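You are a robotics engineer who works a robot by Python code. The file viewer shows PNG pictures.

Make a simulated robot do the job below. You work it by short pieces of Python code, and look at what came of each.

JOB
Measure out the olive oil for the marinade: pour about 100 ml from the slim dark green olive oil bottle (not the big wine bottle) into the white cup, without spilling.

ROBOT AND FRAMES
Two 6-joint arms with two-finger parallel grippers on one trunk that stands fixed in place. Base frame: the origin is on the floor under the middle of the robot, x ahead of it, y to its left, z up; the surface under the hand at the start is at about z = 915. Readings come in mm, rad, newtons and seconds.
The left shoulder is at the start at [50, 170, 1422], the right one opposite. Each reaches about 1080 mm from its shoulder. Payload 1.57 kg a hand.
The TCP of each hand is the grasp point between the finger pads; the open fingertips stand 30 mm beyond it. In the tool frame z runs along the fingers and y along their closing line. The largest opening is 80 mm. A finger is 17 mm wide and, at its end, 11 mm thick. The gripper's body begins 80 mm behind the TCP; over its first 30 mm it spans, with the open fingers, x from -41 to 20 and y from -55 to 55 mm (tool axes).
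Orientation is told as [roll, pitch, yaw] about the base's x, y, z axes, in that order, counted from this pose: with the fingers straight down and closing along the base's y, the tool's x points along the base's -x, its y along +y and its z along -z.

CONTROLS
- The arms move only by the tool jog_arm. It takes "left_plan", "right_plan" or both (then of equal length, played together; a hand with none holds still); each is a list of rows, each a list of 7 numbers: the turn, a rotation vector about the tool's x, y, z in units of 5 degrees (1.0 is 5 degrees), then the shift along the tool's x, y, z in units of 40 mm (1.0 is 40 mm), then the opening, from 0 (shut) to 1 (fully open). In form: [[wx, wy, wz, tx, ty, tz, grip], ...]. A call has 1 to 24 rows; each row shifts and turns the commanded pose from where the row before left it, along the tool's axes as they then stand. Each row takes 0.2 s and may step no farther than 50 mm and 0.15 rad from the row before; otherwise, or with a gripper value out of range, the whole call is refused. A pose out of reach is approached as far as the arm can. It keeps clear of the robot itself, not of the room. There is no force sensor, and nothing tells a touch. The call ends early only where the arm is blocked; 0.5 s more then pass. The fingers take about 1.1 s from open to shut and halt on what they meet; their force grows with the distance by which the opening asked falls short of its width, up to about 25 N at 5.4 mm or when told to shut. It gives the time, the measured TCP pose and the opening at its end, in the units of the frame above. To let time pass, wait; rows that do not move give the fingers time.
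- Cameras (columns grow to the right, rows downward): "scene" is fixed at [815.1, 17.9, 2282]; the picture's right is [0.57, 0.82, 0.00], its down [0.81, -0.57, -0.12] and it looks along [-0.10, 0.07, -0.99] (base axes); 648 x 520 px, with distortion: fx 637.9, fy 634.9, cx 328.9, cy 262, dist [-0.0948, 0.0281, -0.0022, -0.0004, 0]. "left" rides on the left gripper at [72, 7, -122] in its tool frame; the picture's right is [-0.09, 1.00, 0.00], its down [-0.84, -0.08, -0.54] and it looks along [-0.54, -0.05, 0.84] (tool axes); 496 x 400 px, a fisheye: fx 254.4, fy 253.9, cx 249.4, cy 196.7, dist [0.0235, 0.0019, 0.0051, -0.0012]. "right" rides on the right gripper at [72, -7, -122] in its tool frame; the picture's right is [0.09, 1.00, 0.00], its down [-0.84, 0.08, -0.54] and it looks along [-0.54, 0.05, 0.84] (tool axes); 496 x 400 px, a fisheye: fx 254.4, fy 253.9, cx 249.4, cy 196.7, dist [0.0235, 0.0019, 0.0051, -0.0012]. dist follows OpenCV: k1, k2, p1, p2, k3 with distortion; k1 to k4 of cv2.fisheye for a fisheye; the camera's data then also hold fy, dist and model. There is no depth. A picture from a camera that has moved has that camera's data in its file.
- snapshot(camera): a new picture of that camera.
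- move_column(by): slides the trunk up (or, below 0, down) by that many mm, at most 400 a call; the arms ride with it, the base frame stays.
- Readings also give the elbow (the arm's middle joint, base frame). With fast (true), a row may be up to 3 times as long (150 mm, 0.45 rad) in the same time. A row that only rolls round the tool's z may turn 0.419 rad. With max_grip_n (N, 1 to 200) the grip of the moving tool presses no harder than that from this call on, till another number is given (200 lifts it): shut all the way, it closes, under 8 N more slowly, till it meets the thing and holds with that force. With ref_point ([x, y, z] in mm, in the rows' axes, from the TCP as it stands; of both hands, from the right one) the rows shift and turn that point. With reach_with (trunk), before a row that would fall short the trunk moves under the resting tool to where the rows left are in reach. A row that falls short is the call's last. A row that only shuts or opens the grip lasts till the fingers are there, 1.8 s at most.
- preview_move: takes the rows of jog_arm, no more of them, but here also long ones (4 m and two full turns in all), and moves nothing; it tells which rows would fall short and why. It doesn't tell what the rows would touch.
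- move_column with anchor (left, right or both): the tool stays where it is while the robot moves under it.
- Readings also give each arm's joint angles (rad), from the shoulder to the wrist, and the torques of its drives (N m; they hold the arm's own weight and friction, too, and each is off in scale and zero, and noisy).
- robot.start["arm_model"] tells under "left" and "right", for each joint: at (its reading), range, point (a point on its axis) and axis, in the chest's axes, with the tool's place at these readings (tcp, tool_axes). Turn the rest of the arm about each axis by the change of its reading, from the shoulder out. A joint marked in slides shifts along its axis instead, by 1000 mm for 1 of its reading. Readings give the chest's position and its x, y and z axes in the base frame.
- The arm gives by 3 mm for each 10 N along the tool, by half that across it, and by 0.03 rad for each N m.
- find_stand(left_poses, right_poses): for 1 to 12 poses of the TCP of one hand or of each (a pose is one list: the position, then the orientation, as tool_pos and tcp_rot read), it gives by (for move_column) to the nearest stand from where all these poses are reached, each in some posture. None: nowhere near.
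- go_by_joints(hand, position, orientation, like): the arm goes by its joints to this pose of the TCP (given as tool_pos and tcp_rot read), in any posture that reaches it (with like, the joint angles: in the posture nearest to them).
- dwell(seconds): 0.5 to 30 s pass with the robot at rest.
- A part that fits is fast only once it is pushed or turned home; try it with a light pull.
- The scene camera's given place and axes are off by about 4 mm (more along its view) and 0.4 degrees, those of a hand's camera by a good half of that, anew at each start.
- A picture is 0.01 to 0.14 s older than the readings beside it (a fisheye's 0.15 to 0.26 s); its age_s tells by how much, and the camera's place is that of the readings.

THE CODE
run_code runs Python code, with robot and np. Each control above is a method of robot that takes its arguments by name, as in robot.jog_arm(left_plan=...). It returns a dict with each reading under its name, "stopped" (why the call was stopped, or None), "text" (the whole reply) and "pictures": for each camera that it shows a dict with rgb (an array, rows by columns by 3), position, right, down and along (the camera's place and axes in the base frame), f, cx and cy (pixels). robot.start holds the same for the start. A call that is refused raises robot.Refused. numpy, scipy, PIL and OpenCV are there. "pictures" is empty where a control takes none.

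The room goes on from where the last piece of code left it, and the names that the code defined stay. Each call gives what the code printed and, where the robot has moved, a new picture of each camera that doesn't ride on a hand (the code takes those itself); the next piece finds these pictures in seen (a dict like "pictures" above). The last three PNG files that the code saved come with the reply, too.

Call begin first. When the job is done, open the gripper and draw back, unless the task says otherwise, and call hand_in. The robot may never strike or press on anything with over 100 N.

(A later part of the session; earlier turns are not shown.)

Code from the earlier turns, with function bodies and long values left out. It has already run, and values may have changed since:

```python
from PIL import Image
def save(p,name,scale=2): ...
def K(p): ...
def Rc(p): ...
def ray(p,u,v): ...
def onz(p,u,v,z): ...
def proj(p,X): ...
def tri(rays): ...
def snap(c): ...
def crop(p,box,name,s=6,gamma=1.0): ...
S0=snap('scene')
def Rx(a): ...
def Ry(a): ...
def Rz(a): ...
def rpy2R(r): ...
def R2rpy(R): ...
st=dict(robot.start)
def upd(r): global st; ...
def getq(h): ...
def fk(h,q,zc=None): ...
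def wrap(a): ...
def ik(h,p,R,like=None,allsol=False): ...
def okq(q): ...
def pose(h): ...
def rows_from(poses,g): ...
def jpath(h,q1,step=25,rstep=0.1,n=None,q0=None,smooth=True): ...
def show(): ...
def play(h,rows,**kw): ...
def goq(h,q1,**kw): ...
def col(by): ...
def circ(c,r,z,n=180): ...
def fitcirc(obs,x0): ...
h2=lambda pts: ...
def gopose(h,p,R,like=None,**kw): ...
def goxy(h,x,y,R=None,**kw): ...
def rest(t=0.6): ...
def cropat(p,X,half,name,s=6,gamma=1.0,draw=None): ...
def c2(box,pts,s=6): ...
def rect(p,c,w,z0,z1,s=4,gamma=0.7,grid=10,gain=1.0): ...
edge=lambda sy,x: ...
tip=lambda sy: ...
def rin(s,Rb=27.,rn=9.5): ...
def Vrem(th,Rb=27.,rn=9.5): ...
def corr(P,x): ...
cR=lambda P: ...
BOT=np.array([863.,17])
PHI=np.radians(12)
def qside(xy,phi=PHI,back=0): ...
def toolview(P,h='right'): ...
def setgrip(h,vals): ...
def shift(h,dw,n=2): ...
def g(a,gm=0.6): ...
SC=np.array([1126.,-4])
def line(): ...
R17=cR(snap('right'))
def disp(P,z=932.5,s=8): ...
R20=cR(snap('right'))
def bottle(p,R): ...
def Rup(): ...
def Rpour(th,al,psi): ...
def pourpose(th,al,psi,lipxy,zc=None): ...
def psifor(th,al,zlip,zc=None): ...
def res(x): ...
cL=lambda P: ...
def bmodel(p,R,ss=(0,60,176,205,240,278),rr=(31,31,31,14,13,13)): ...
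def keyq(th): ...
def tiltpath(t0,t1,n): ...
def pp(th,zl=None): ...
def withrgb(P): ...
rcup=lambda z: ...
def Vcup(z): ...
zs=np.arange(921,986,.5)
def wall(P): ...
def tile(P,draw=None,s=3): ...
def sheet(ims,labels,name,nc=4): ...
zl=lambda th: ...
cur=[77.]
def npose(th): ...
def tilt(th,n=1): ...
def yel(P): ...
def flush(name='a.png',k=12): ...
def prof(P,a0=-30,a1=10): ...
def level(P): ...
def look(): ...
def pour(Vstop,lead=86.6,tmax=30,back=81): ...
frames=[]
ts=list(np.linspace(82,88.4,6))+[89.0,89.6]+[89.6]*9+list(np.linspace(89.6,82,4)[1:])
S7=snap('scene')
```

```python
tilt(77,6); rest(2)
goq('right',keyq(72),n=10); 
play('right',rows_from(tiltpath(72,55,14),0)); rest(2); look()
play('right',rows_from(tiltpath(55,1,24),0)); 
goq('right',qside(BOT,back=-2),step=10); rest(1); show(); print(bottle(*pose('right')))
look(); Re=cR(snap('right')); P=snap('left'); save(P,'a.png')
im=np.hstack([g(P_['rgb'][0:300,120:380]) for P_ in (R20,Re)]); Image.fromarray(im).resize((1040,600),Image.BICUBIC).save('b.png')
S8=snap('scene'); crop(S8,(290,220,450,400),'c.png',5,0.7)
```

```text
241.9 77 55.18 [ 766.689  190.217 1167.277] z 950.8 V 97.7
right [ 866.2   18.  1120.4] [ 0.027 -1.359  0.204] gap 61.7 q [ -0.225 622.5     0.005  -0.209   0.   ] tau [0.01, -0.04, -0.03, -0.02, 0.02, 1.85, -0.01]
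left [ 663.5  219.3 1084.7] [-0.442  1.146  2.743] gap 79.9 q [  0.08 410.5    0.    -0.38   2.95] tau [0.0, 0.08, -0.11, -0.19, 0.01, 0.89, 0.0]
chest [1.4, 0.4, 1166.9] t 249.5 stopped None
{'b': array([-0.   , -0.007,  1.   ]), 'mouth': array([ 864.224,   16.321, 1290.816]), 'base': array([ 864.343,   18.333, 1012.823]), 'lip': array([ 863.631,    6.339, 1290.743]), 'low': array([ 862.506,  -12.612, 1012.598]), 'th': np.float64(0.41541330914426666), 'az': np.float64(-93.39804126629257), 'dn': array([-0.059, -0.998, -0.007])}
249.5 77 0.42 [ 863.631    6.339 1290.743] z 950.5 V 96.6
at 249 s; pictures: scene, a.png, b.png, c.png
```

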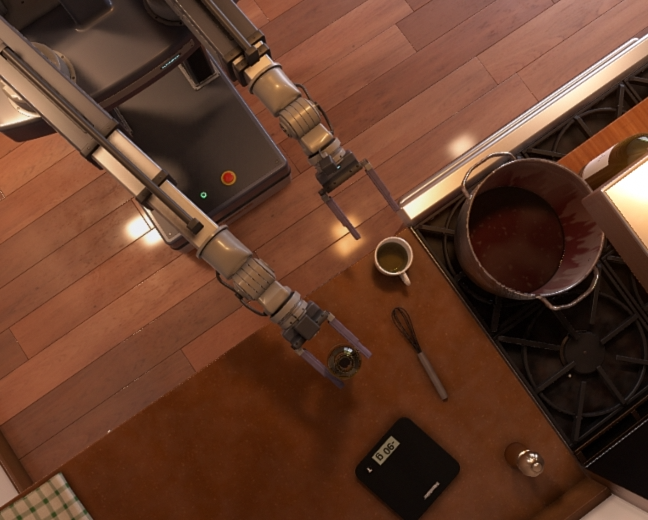

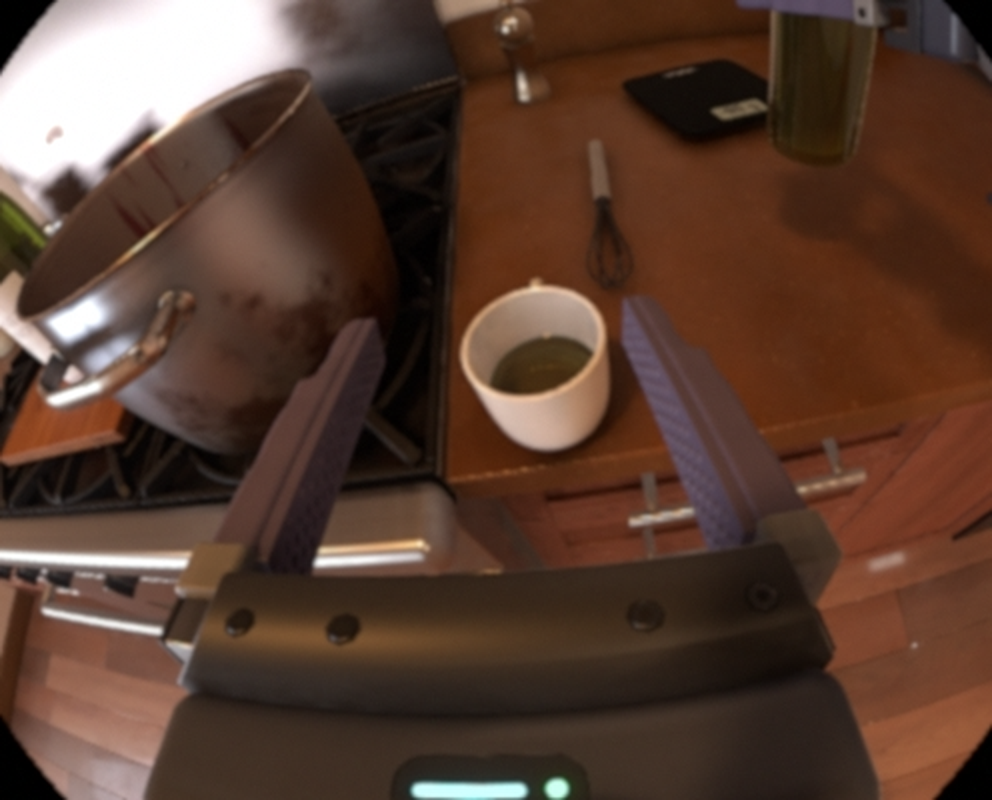

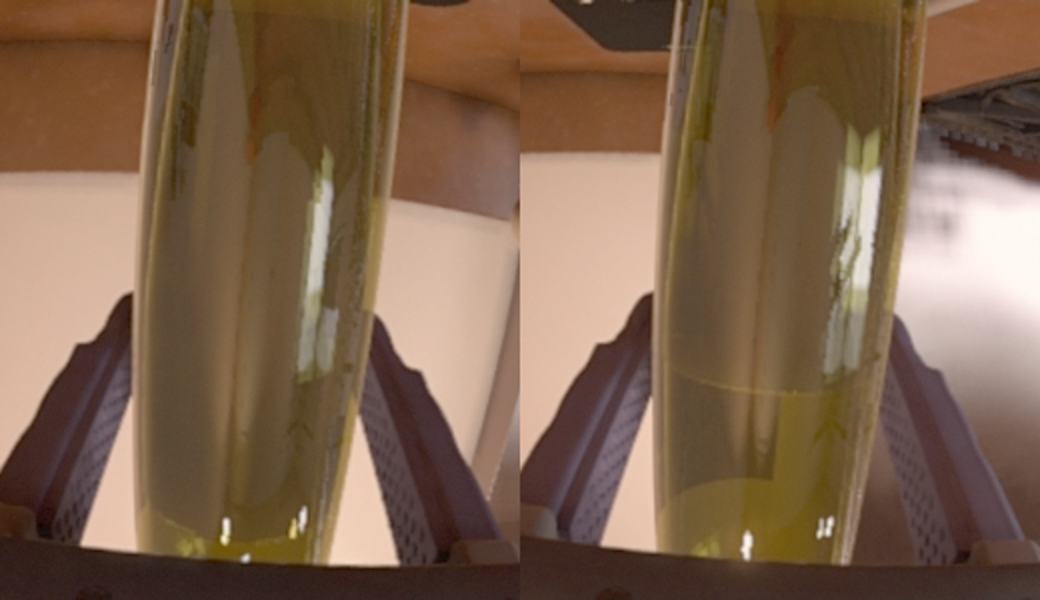

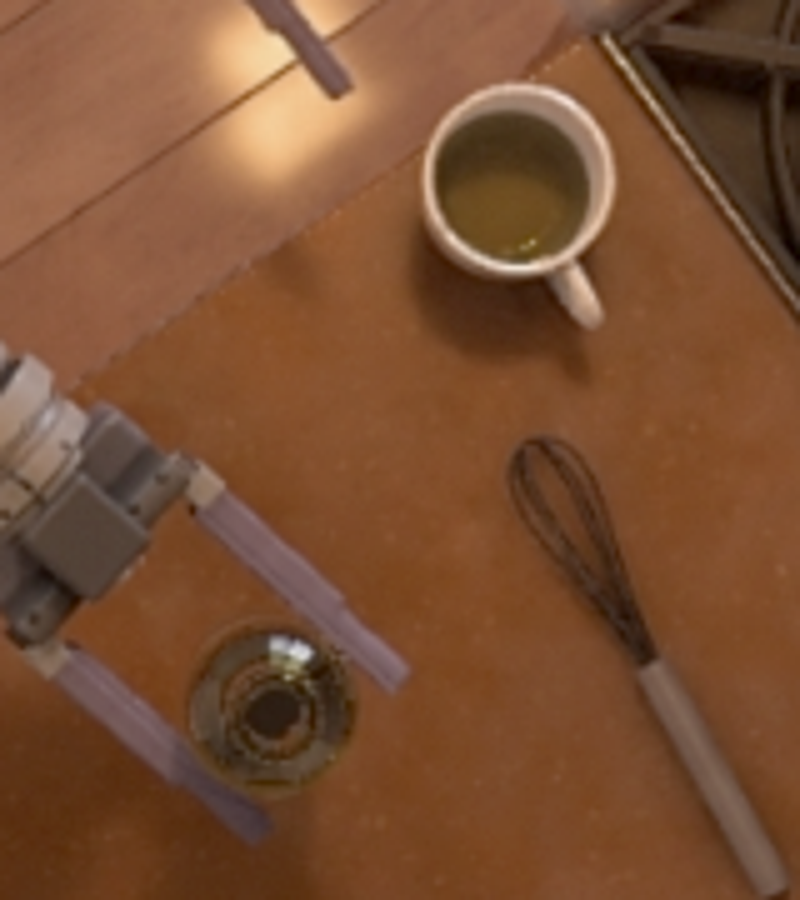

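```python
goq('left',[0.25,410,0,-1.2,2.95]); goq('left',[0.25,410,0,-1.571,-0.08],rstep=0.14); goq('left',[0.7,420,0,-1.571,-0.08])
col(1125-st['chest position'][2])
q=qside(SC,back=-2); q[1]=869.5; goq('right',q,step=18); rest(); show(); print(bottle(*pose('right')))
```

```text
right [1120.7   -2.  1076.9] [ 0.004 -1.361  0.153] gap 61.7 q [ -0.154 868.5     0.014  -0.208  -0.014] tau [0.09, 0.04, -0.18, -0.02, 0.0, 1.85, 0.01]
left [371.8 441.  903.1] [-0.002  0.001  0.617] gap 79.9 q [  0.703 419.5     0.002  -1.571  -0.087] tau [0.04, 0.11, -0.19, -0.07, 0.01, -0.04, -0.02]
chest [0.8, 1.1, 1125.1] t 270.7 stopped None
{'b': array([-0.004, -0.003,  1.   ]), 'mouth': array([1118.153,   -2.766, 1247.315]), 'base': array([1119.159,   -2.014,  969.318]), 'lip': array([1110.142,   -8.752, 1247.27 ]), 'low': array([1094.327,  -20.571,  969.178]), 'th': np.float64(0.2589025749547446), 'az': np.float64(-143.22968546988437), 'dn': array([-0.801, -0.599, -0.005])}
at 271 s; pictures: scene
```

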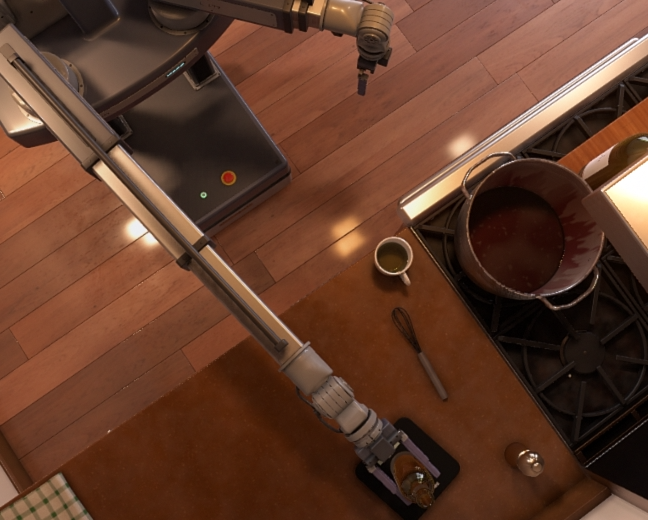

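```python
def setdown(ztcp_expect,thr=1.4):
    col(ztcp_expect+7-st['right_tool_pos'][2]); rest(0.5); line()
    for i in range(10):
        if st['right_joint torques'][5]<thr: return True
        col(-1.5); rest(0.5); line()
    return st['right_joint torques'][5]<thr
shift('right',[3,0,0])
ok=setdown(1043); print(ok)
if ok:
    setgrip('right',[0.7,0.75,0.8,0.85,0.9,1,1]); rest(0.5); line()
    QS=getq('right'); PS=pose('right')[0]
    q=QS.copy(); q[1]-=110; q[2]=0;q[4]=0; goq('right',q,step=15); rest(1.5)
    S9=snap('scene'); R21=cR(snap('right')); Image.fromarray(np.hstack([disp(S9),disp(R21)])).save('a.png')
    Image.fromarray(np.hstack([rect(P_,[1122,-3],50,920,1200,3) for P_ in (R17,R21)])).save('b.png')
```

```text
1096.6 [1122.4, -3.2, 1051.1] [0.004, -1.362, 0.151] 61.7 [-0.07, 0.0, -0.22, 0.02, 0.0, 1.85, -0.01]
1096.6 [1123.6, -4.0, 1049.0] [0.004, -1.359, 0.151] 61.7 [0.11, 0.0, -0.25, -0.16, 0.0, 1.85, 0.0]
1095.4 [1123.9, -2.8, 1047.8] [0.004, -1.361, 0.153] 61.7 [0.15, -0.02, -0.31, 0.01, 0.01, 1.85, 0.0]
1093.0 [1124.3, -3.1, 1045.9] [0.004, -1.361, 0.153] 61.7 [0.17, -0.03, -0.28, 0.19, 0.01, 1.86, 0.0]
1091.8 [1122.2, -3.7, 1044.0] [0.004, -1.361, 0.151] 61.7 [-0.04, 0.03, -0.08, 0.08, 0.01, 1.85, 0.0]
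1089.9 [1123.1, -3.7, 1043.4] [0.004, -1.359, 0.153] 61.7 [-0.01, 0.0, -0.06, 0.42, 0.01, 1.85, 0.0]
1089.3 [1123.1, -3.1, 1042.4] [0.004, -1.361, 0.151] 61.7 [-0.02, 0.0, -0.02, -0.19, 0.0, 1.85, 0.01]
1087.1 [1122.5, -3.3, 1041.7] [0.001, -1.361, 0.154] 61.7 [-0.39, 0.01, -1.04, -0.87, 0.06, 1.31, 0.02]
True
1087.2 [1122.3, -4.2, 1039.7] [-0.006, -1.359, 0.163] 79.7 [0.15, 0.02, -0.22, -0.02, 0.0, 0.85, -0.02]
at 288 s; pictures: scene, a.png, b.png
```

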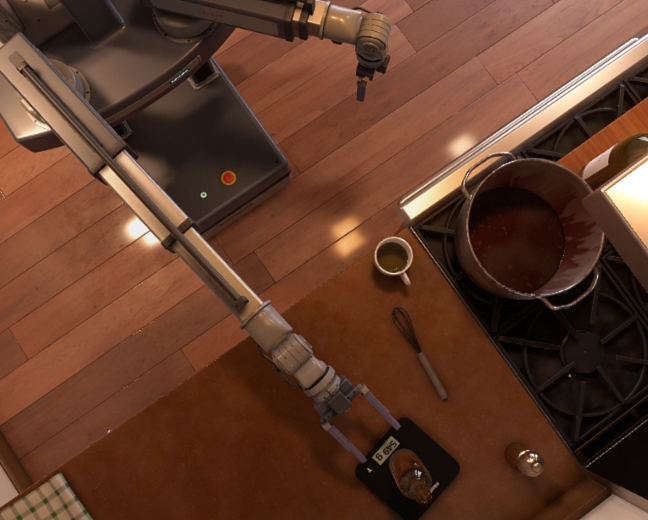

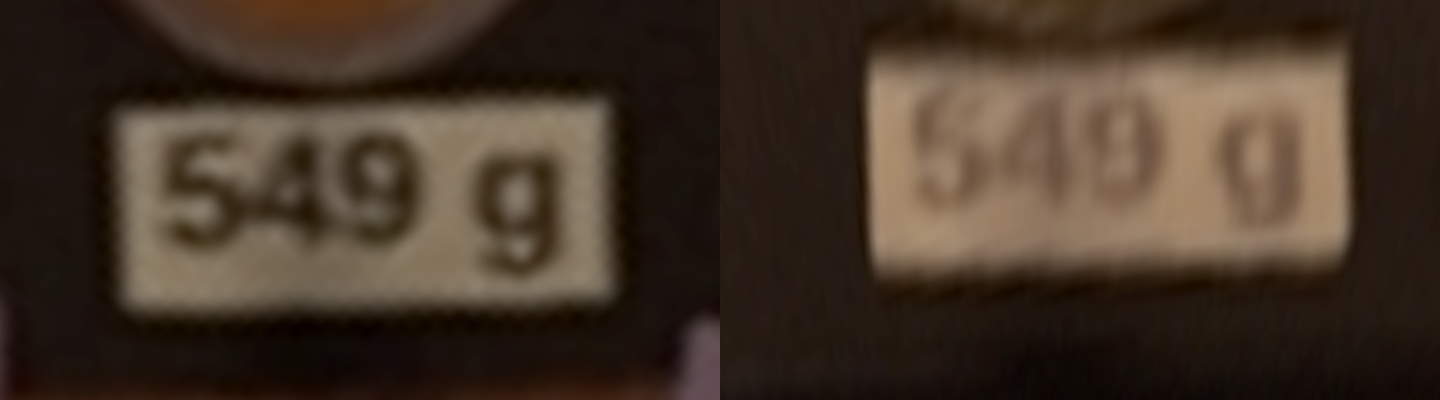

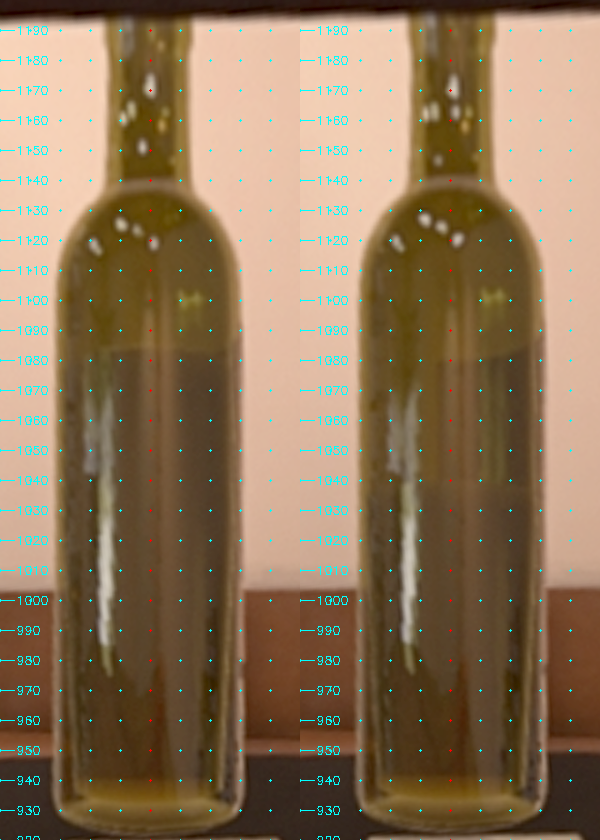

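```python
q=QS.copy(); q[2]=0;q[4]=0;q[3]=-PHI; q[1]=869; goq('right',q,step=12); rest(); show()
R22=cR(snap('right')); Image.fromarray(rect(R22,pose('right')[0][:2],70,960,1130,4)).save('c.png')
```

```text
right [1122.4   -3.5 1039.8] [-0.008 -1.362  0.156] gap 79.7 q [ -0.155 870.5    -0.038  -0.209   0.037] tau [0.01, 0.0, 0.16, 0.31, -0.01, 0.84, 0.0]
left [370.5 442.9 866.7] [-0.002 -0.001  0.617] gap 79.9 q [  0.703 419.5     0.002  -1.571  -0.087] tau [-0.01, 0.07, -0.34, 0.15, 0.01, -0.01, -0.01]
chest [0.0, -0.2, 1087.2] t 292.5 stopped None
at 293 s; pictures: scene, c.png
```

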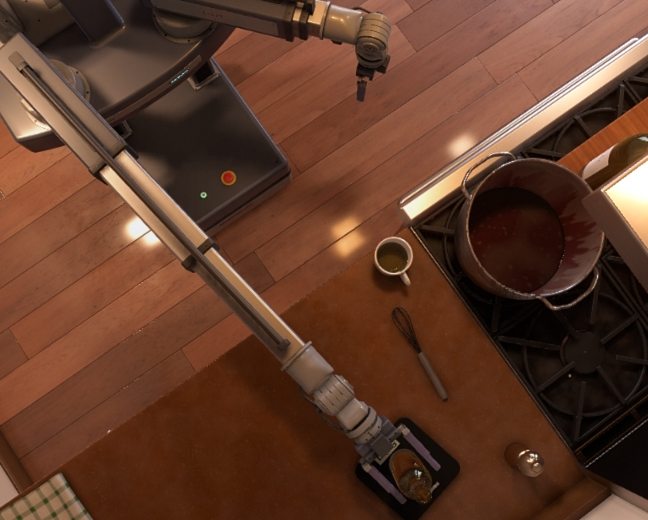

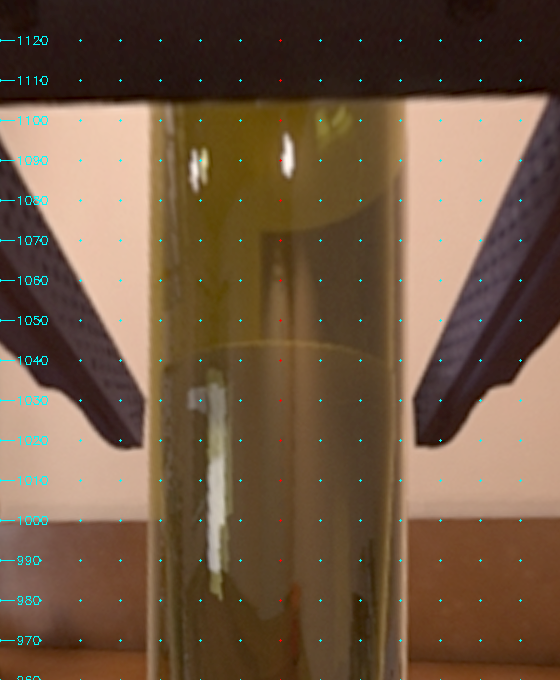

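```python
setgrip('right',[0.9,0.83,0.78,0.73,0.68,0.0]); rest(2); line()
col(35); rest(1); line()
assert st['right_joint torques'][5]>1.7 and st['right_finger_gap']>58
goq('right',qside(BOT,back=-2),step=18); rest(); line(); print(bottle(*pose('right')))
ok=setdown(1026); print(ok)
```

```text
1087.3 [1122.3, -3.8, 1039.7] [-0.005, -1.359, 0.153] 61.9 [-1.96, 0.02, 0.46, 1.09, 0.07, 0.43, 0.0]
1122.3 [1122.8, -4.4, 1074.1] [-0.005, -1.359, 0.152] 61.9 [0.11, -0.03, -0.03, -0.42, -0.02, 1.86, 0.0]
1122.0 [863.2, 19.5, 1075.2] [-0.016, -1.361, 0.24] 61.9 [0.27, 0.0, 0.03, 0.06, -0.01, 1.86, 0.0]
{'b': array([-0.004,  0.001,  1.   ]), 'mouth': array([ 860.548,   19.255, 1245.615]), 'base': array([861.766,  18.946, 967.618]), 'lip': array([ 850.856,   21.717, 1245.57 ]), 'low': array([831.72 ,  26.578, 967.477]), 'th': np.float64(0.25890257495052144), 'az': np.float64(165.74692681852696), 'dn': array([-0.969,  0.246, -0.005])}
1080.0 [863.2, 19.1, 1033.4] [-0.016, -1.362, 0.24] 61.9 [0.24, 0.0, -0.17, -0.41, -0.01, 1.85, 0.0]
1078.6 [863.3, 19.7, 1031.5] [-0.016, -1.361, 0.24] 61.9 [-0.05, 0.01, -0.05, -0.28, -0.01, 1.84, 0.01]
1075.9 [861.0, 18.9, 1030.1] [-0.016, -1.361, 0.24] 61.9 [0.19, 0.01, -0.02, -0.02, 0.0, 1.85, 0.01]
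1075.7 [863.2, 19.1, 1029.6] [-0.016, -1.361, 0.24] 61.9 [0.01, 0.02, -0.32, -0.27, -0.01, 1.86, 0.0]
1071.9 [863.0, 18.9, 1027.5] [-0.016, -1.362, 0.24] 61.9 [0.0, 0.01, 0.23, -0.48, -0.02, 1.85, 0.0]
1071.9 [861.7, 19.2, 1026.1] [-0.016, -1.361, 0.24] 61.9 [0.15, 0.01, -0.05, -0.02, -0.02, 1.86, 0.0]
1070.6 [863.2, 18.5, 1025.1] [-0.016, -1.361, 0.24] 61.9 [-0.06, 0.02, 0.21, -0.09, -0.03, 1.86, 0.0]
1068.4 [862.4, 18.7, 1023.4] [-0.016, -1.362, 0.24] 61.9 [-0.05, 0.02, -0.2, -0.28, -0.01, 1.85, 0.0]
1068.7 [863.0, 19.7, 1022.5] [-0.007, -1.364, 0.231] 61.9 [-0.04, 0.0, -0.57, -0.93, -0.08, 0.94, -0.02]
True
at 316 s; pictures: scene
```

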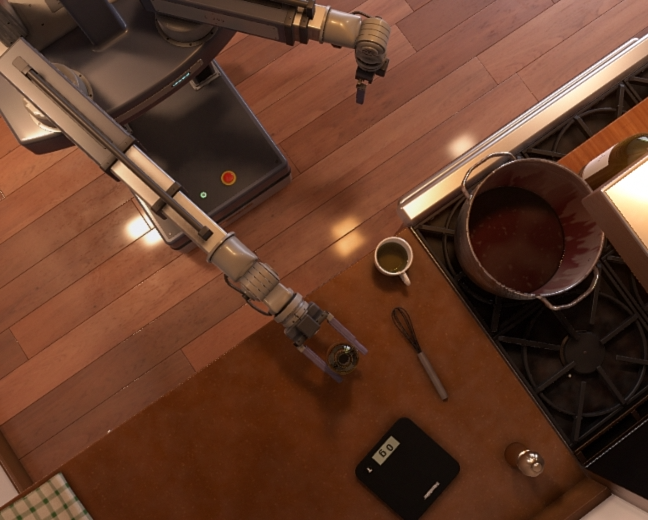

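```python
setgrip('right',[0.7,0.75,0.8,0.85,0.9,1,1]); rest(0.5); line()
q=getq('right'); q[1]-=90; q[2]=0;q[4]=0; goq('right',q,step=12); q[1]=430; goq('right',q)
rest(); R23=cR(snap('right'))
col(250); goq('right',[0.0,430,0,-1.0,0]); rest(2); show()
S10=snap('scene'); box=(290,200,560,520)
im=np.hstack([g(P_['rgb'][box[1]:box[3],box[0]:box[2]],0.7) for P_ in (S0,S10)]); Image.fromarray(im).resize((1620,960),Image.BICUBIC).save('a.png')
save(R23,'b.png')
```

```text
1068.7 [862.0, 18.7, 1022.3] [-0.001, -1.36, 0.234] 79.9 [0.06, 0.0, 0.16, 0.27, 0.0, 0.84, 0.0]
right [ 597.4 -170.1 1132.2] [ 0.002 -0.571 -0.002] gap 79.9 q [  0.002 430.5     0.003  -1.     -0.002] tau [0.07, 0.02, 0.03, 0.01, 0.0, 0.46, 0.0]
left [ 369.7  441.3 1097.8] [-0.002 -0.001  0.617] gap 79.9 q [  0.703 419.5     0.002  -1.571  -0.087] tau [-0.1, 0.1, 0.07, -0.07, 0.01, -0.01, -0.01]
chest [0.0, 0.9, 1317.5] t 332.9 stopped None
at 333 s; pictures: scene, a.png, b.png
```

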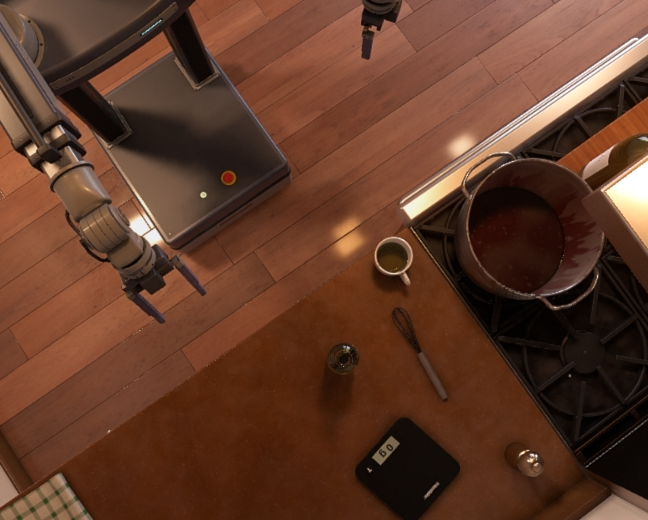

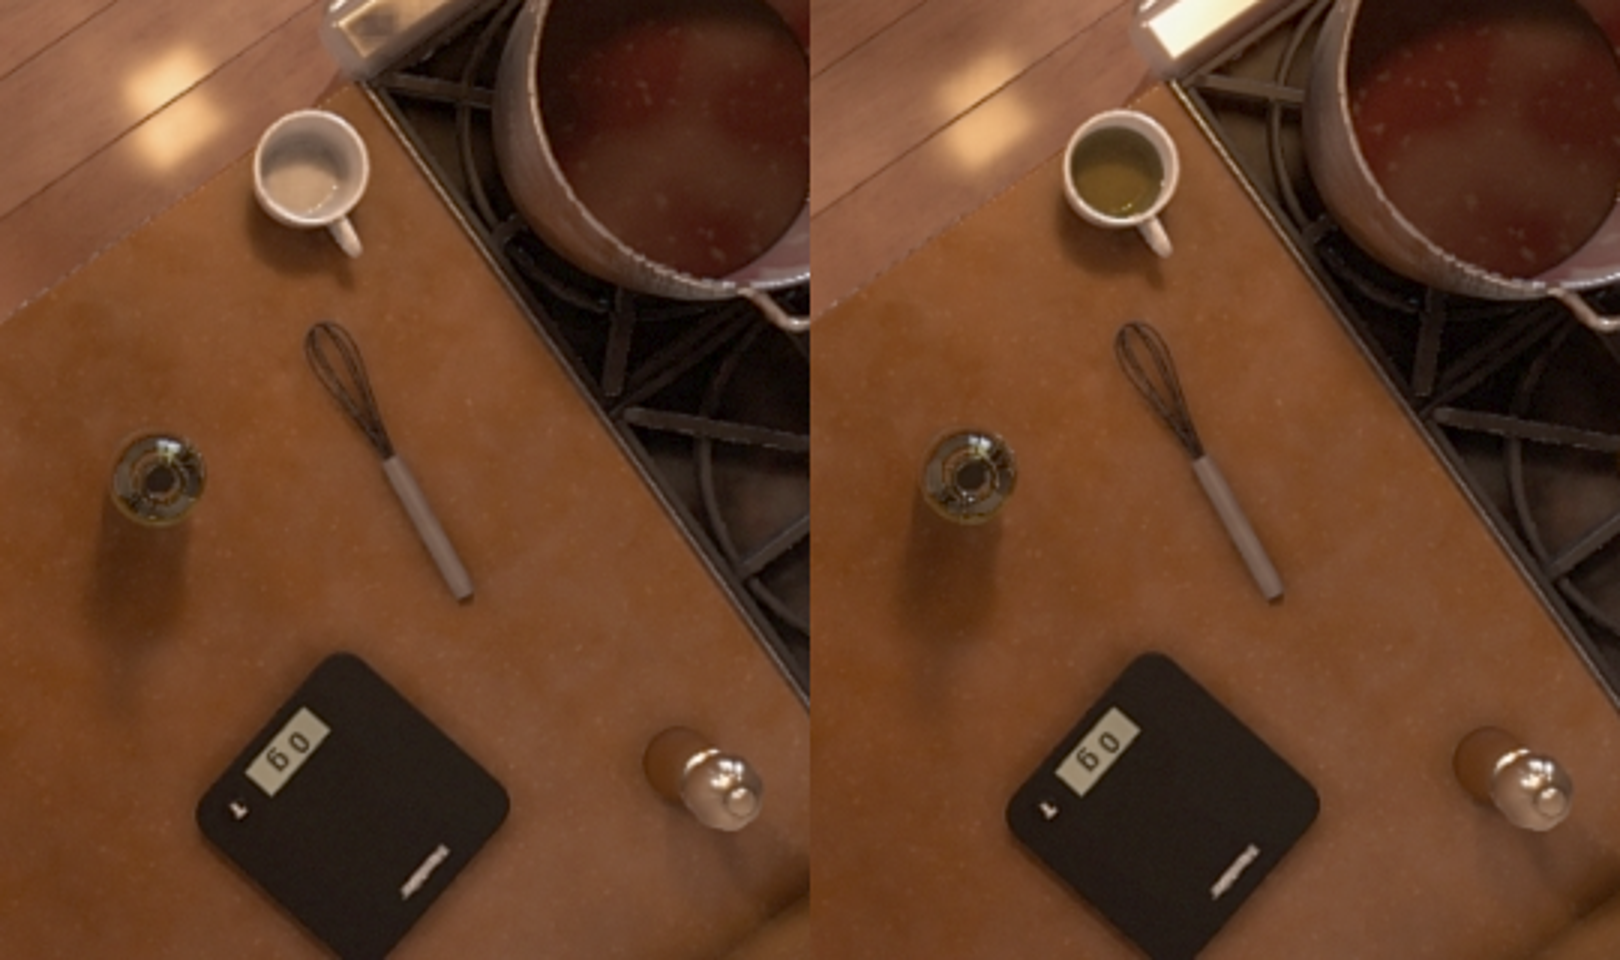

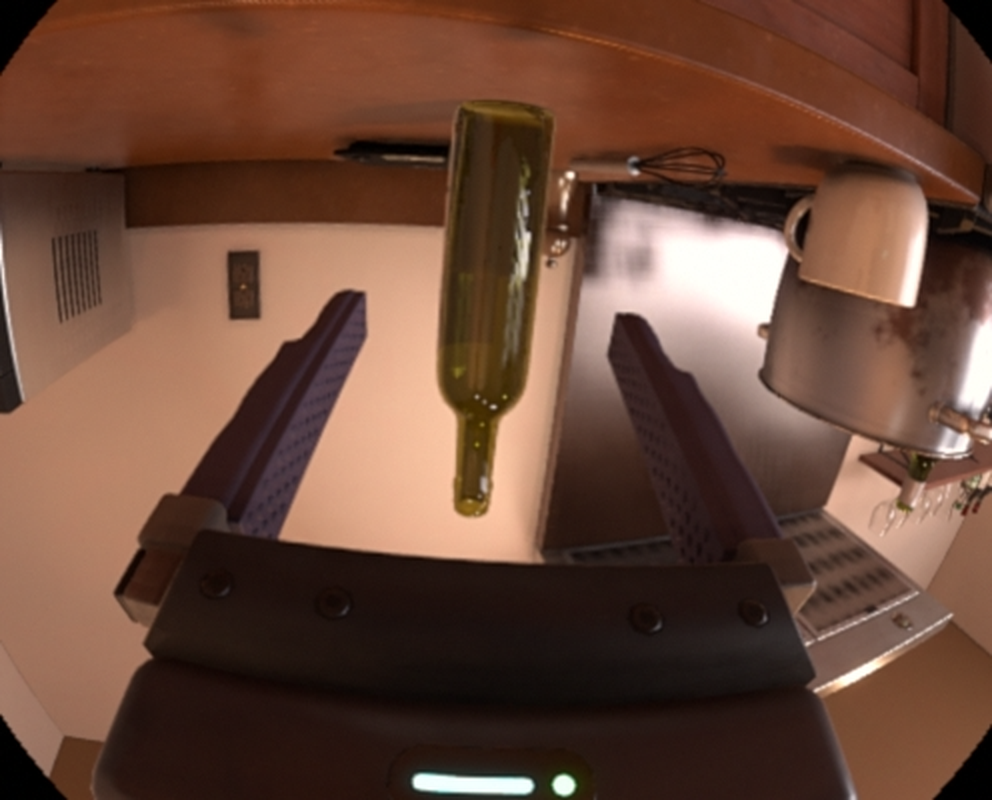

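Request:
hand_in()

```text
Handed in.
```

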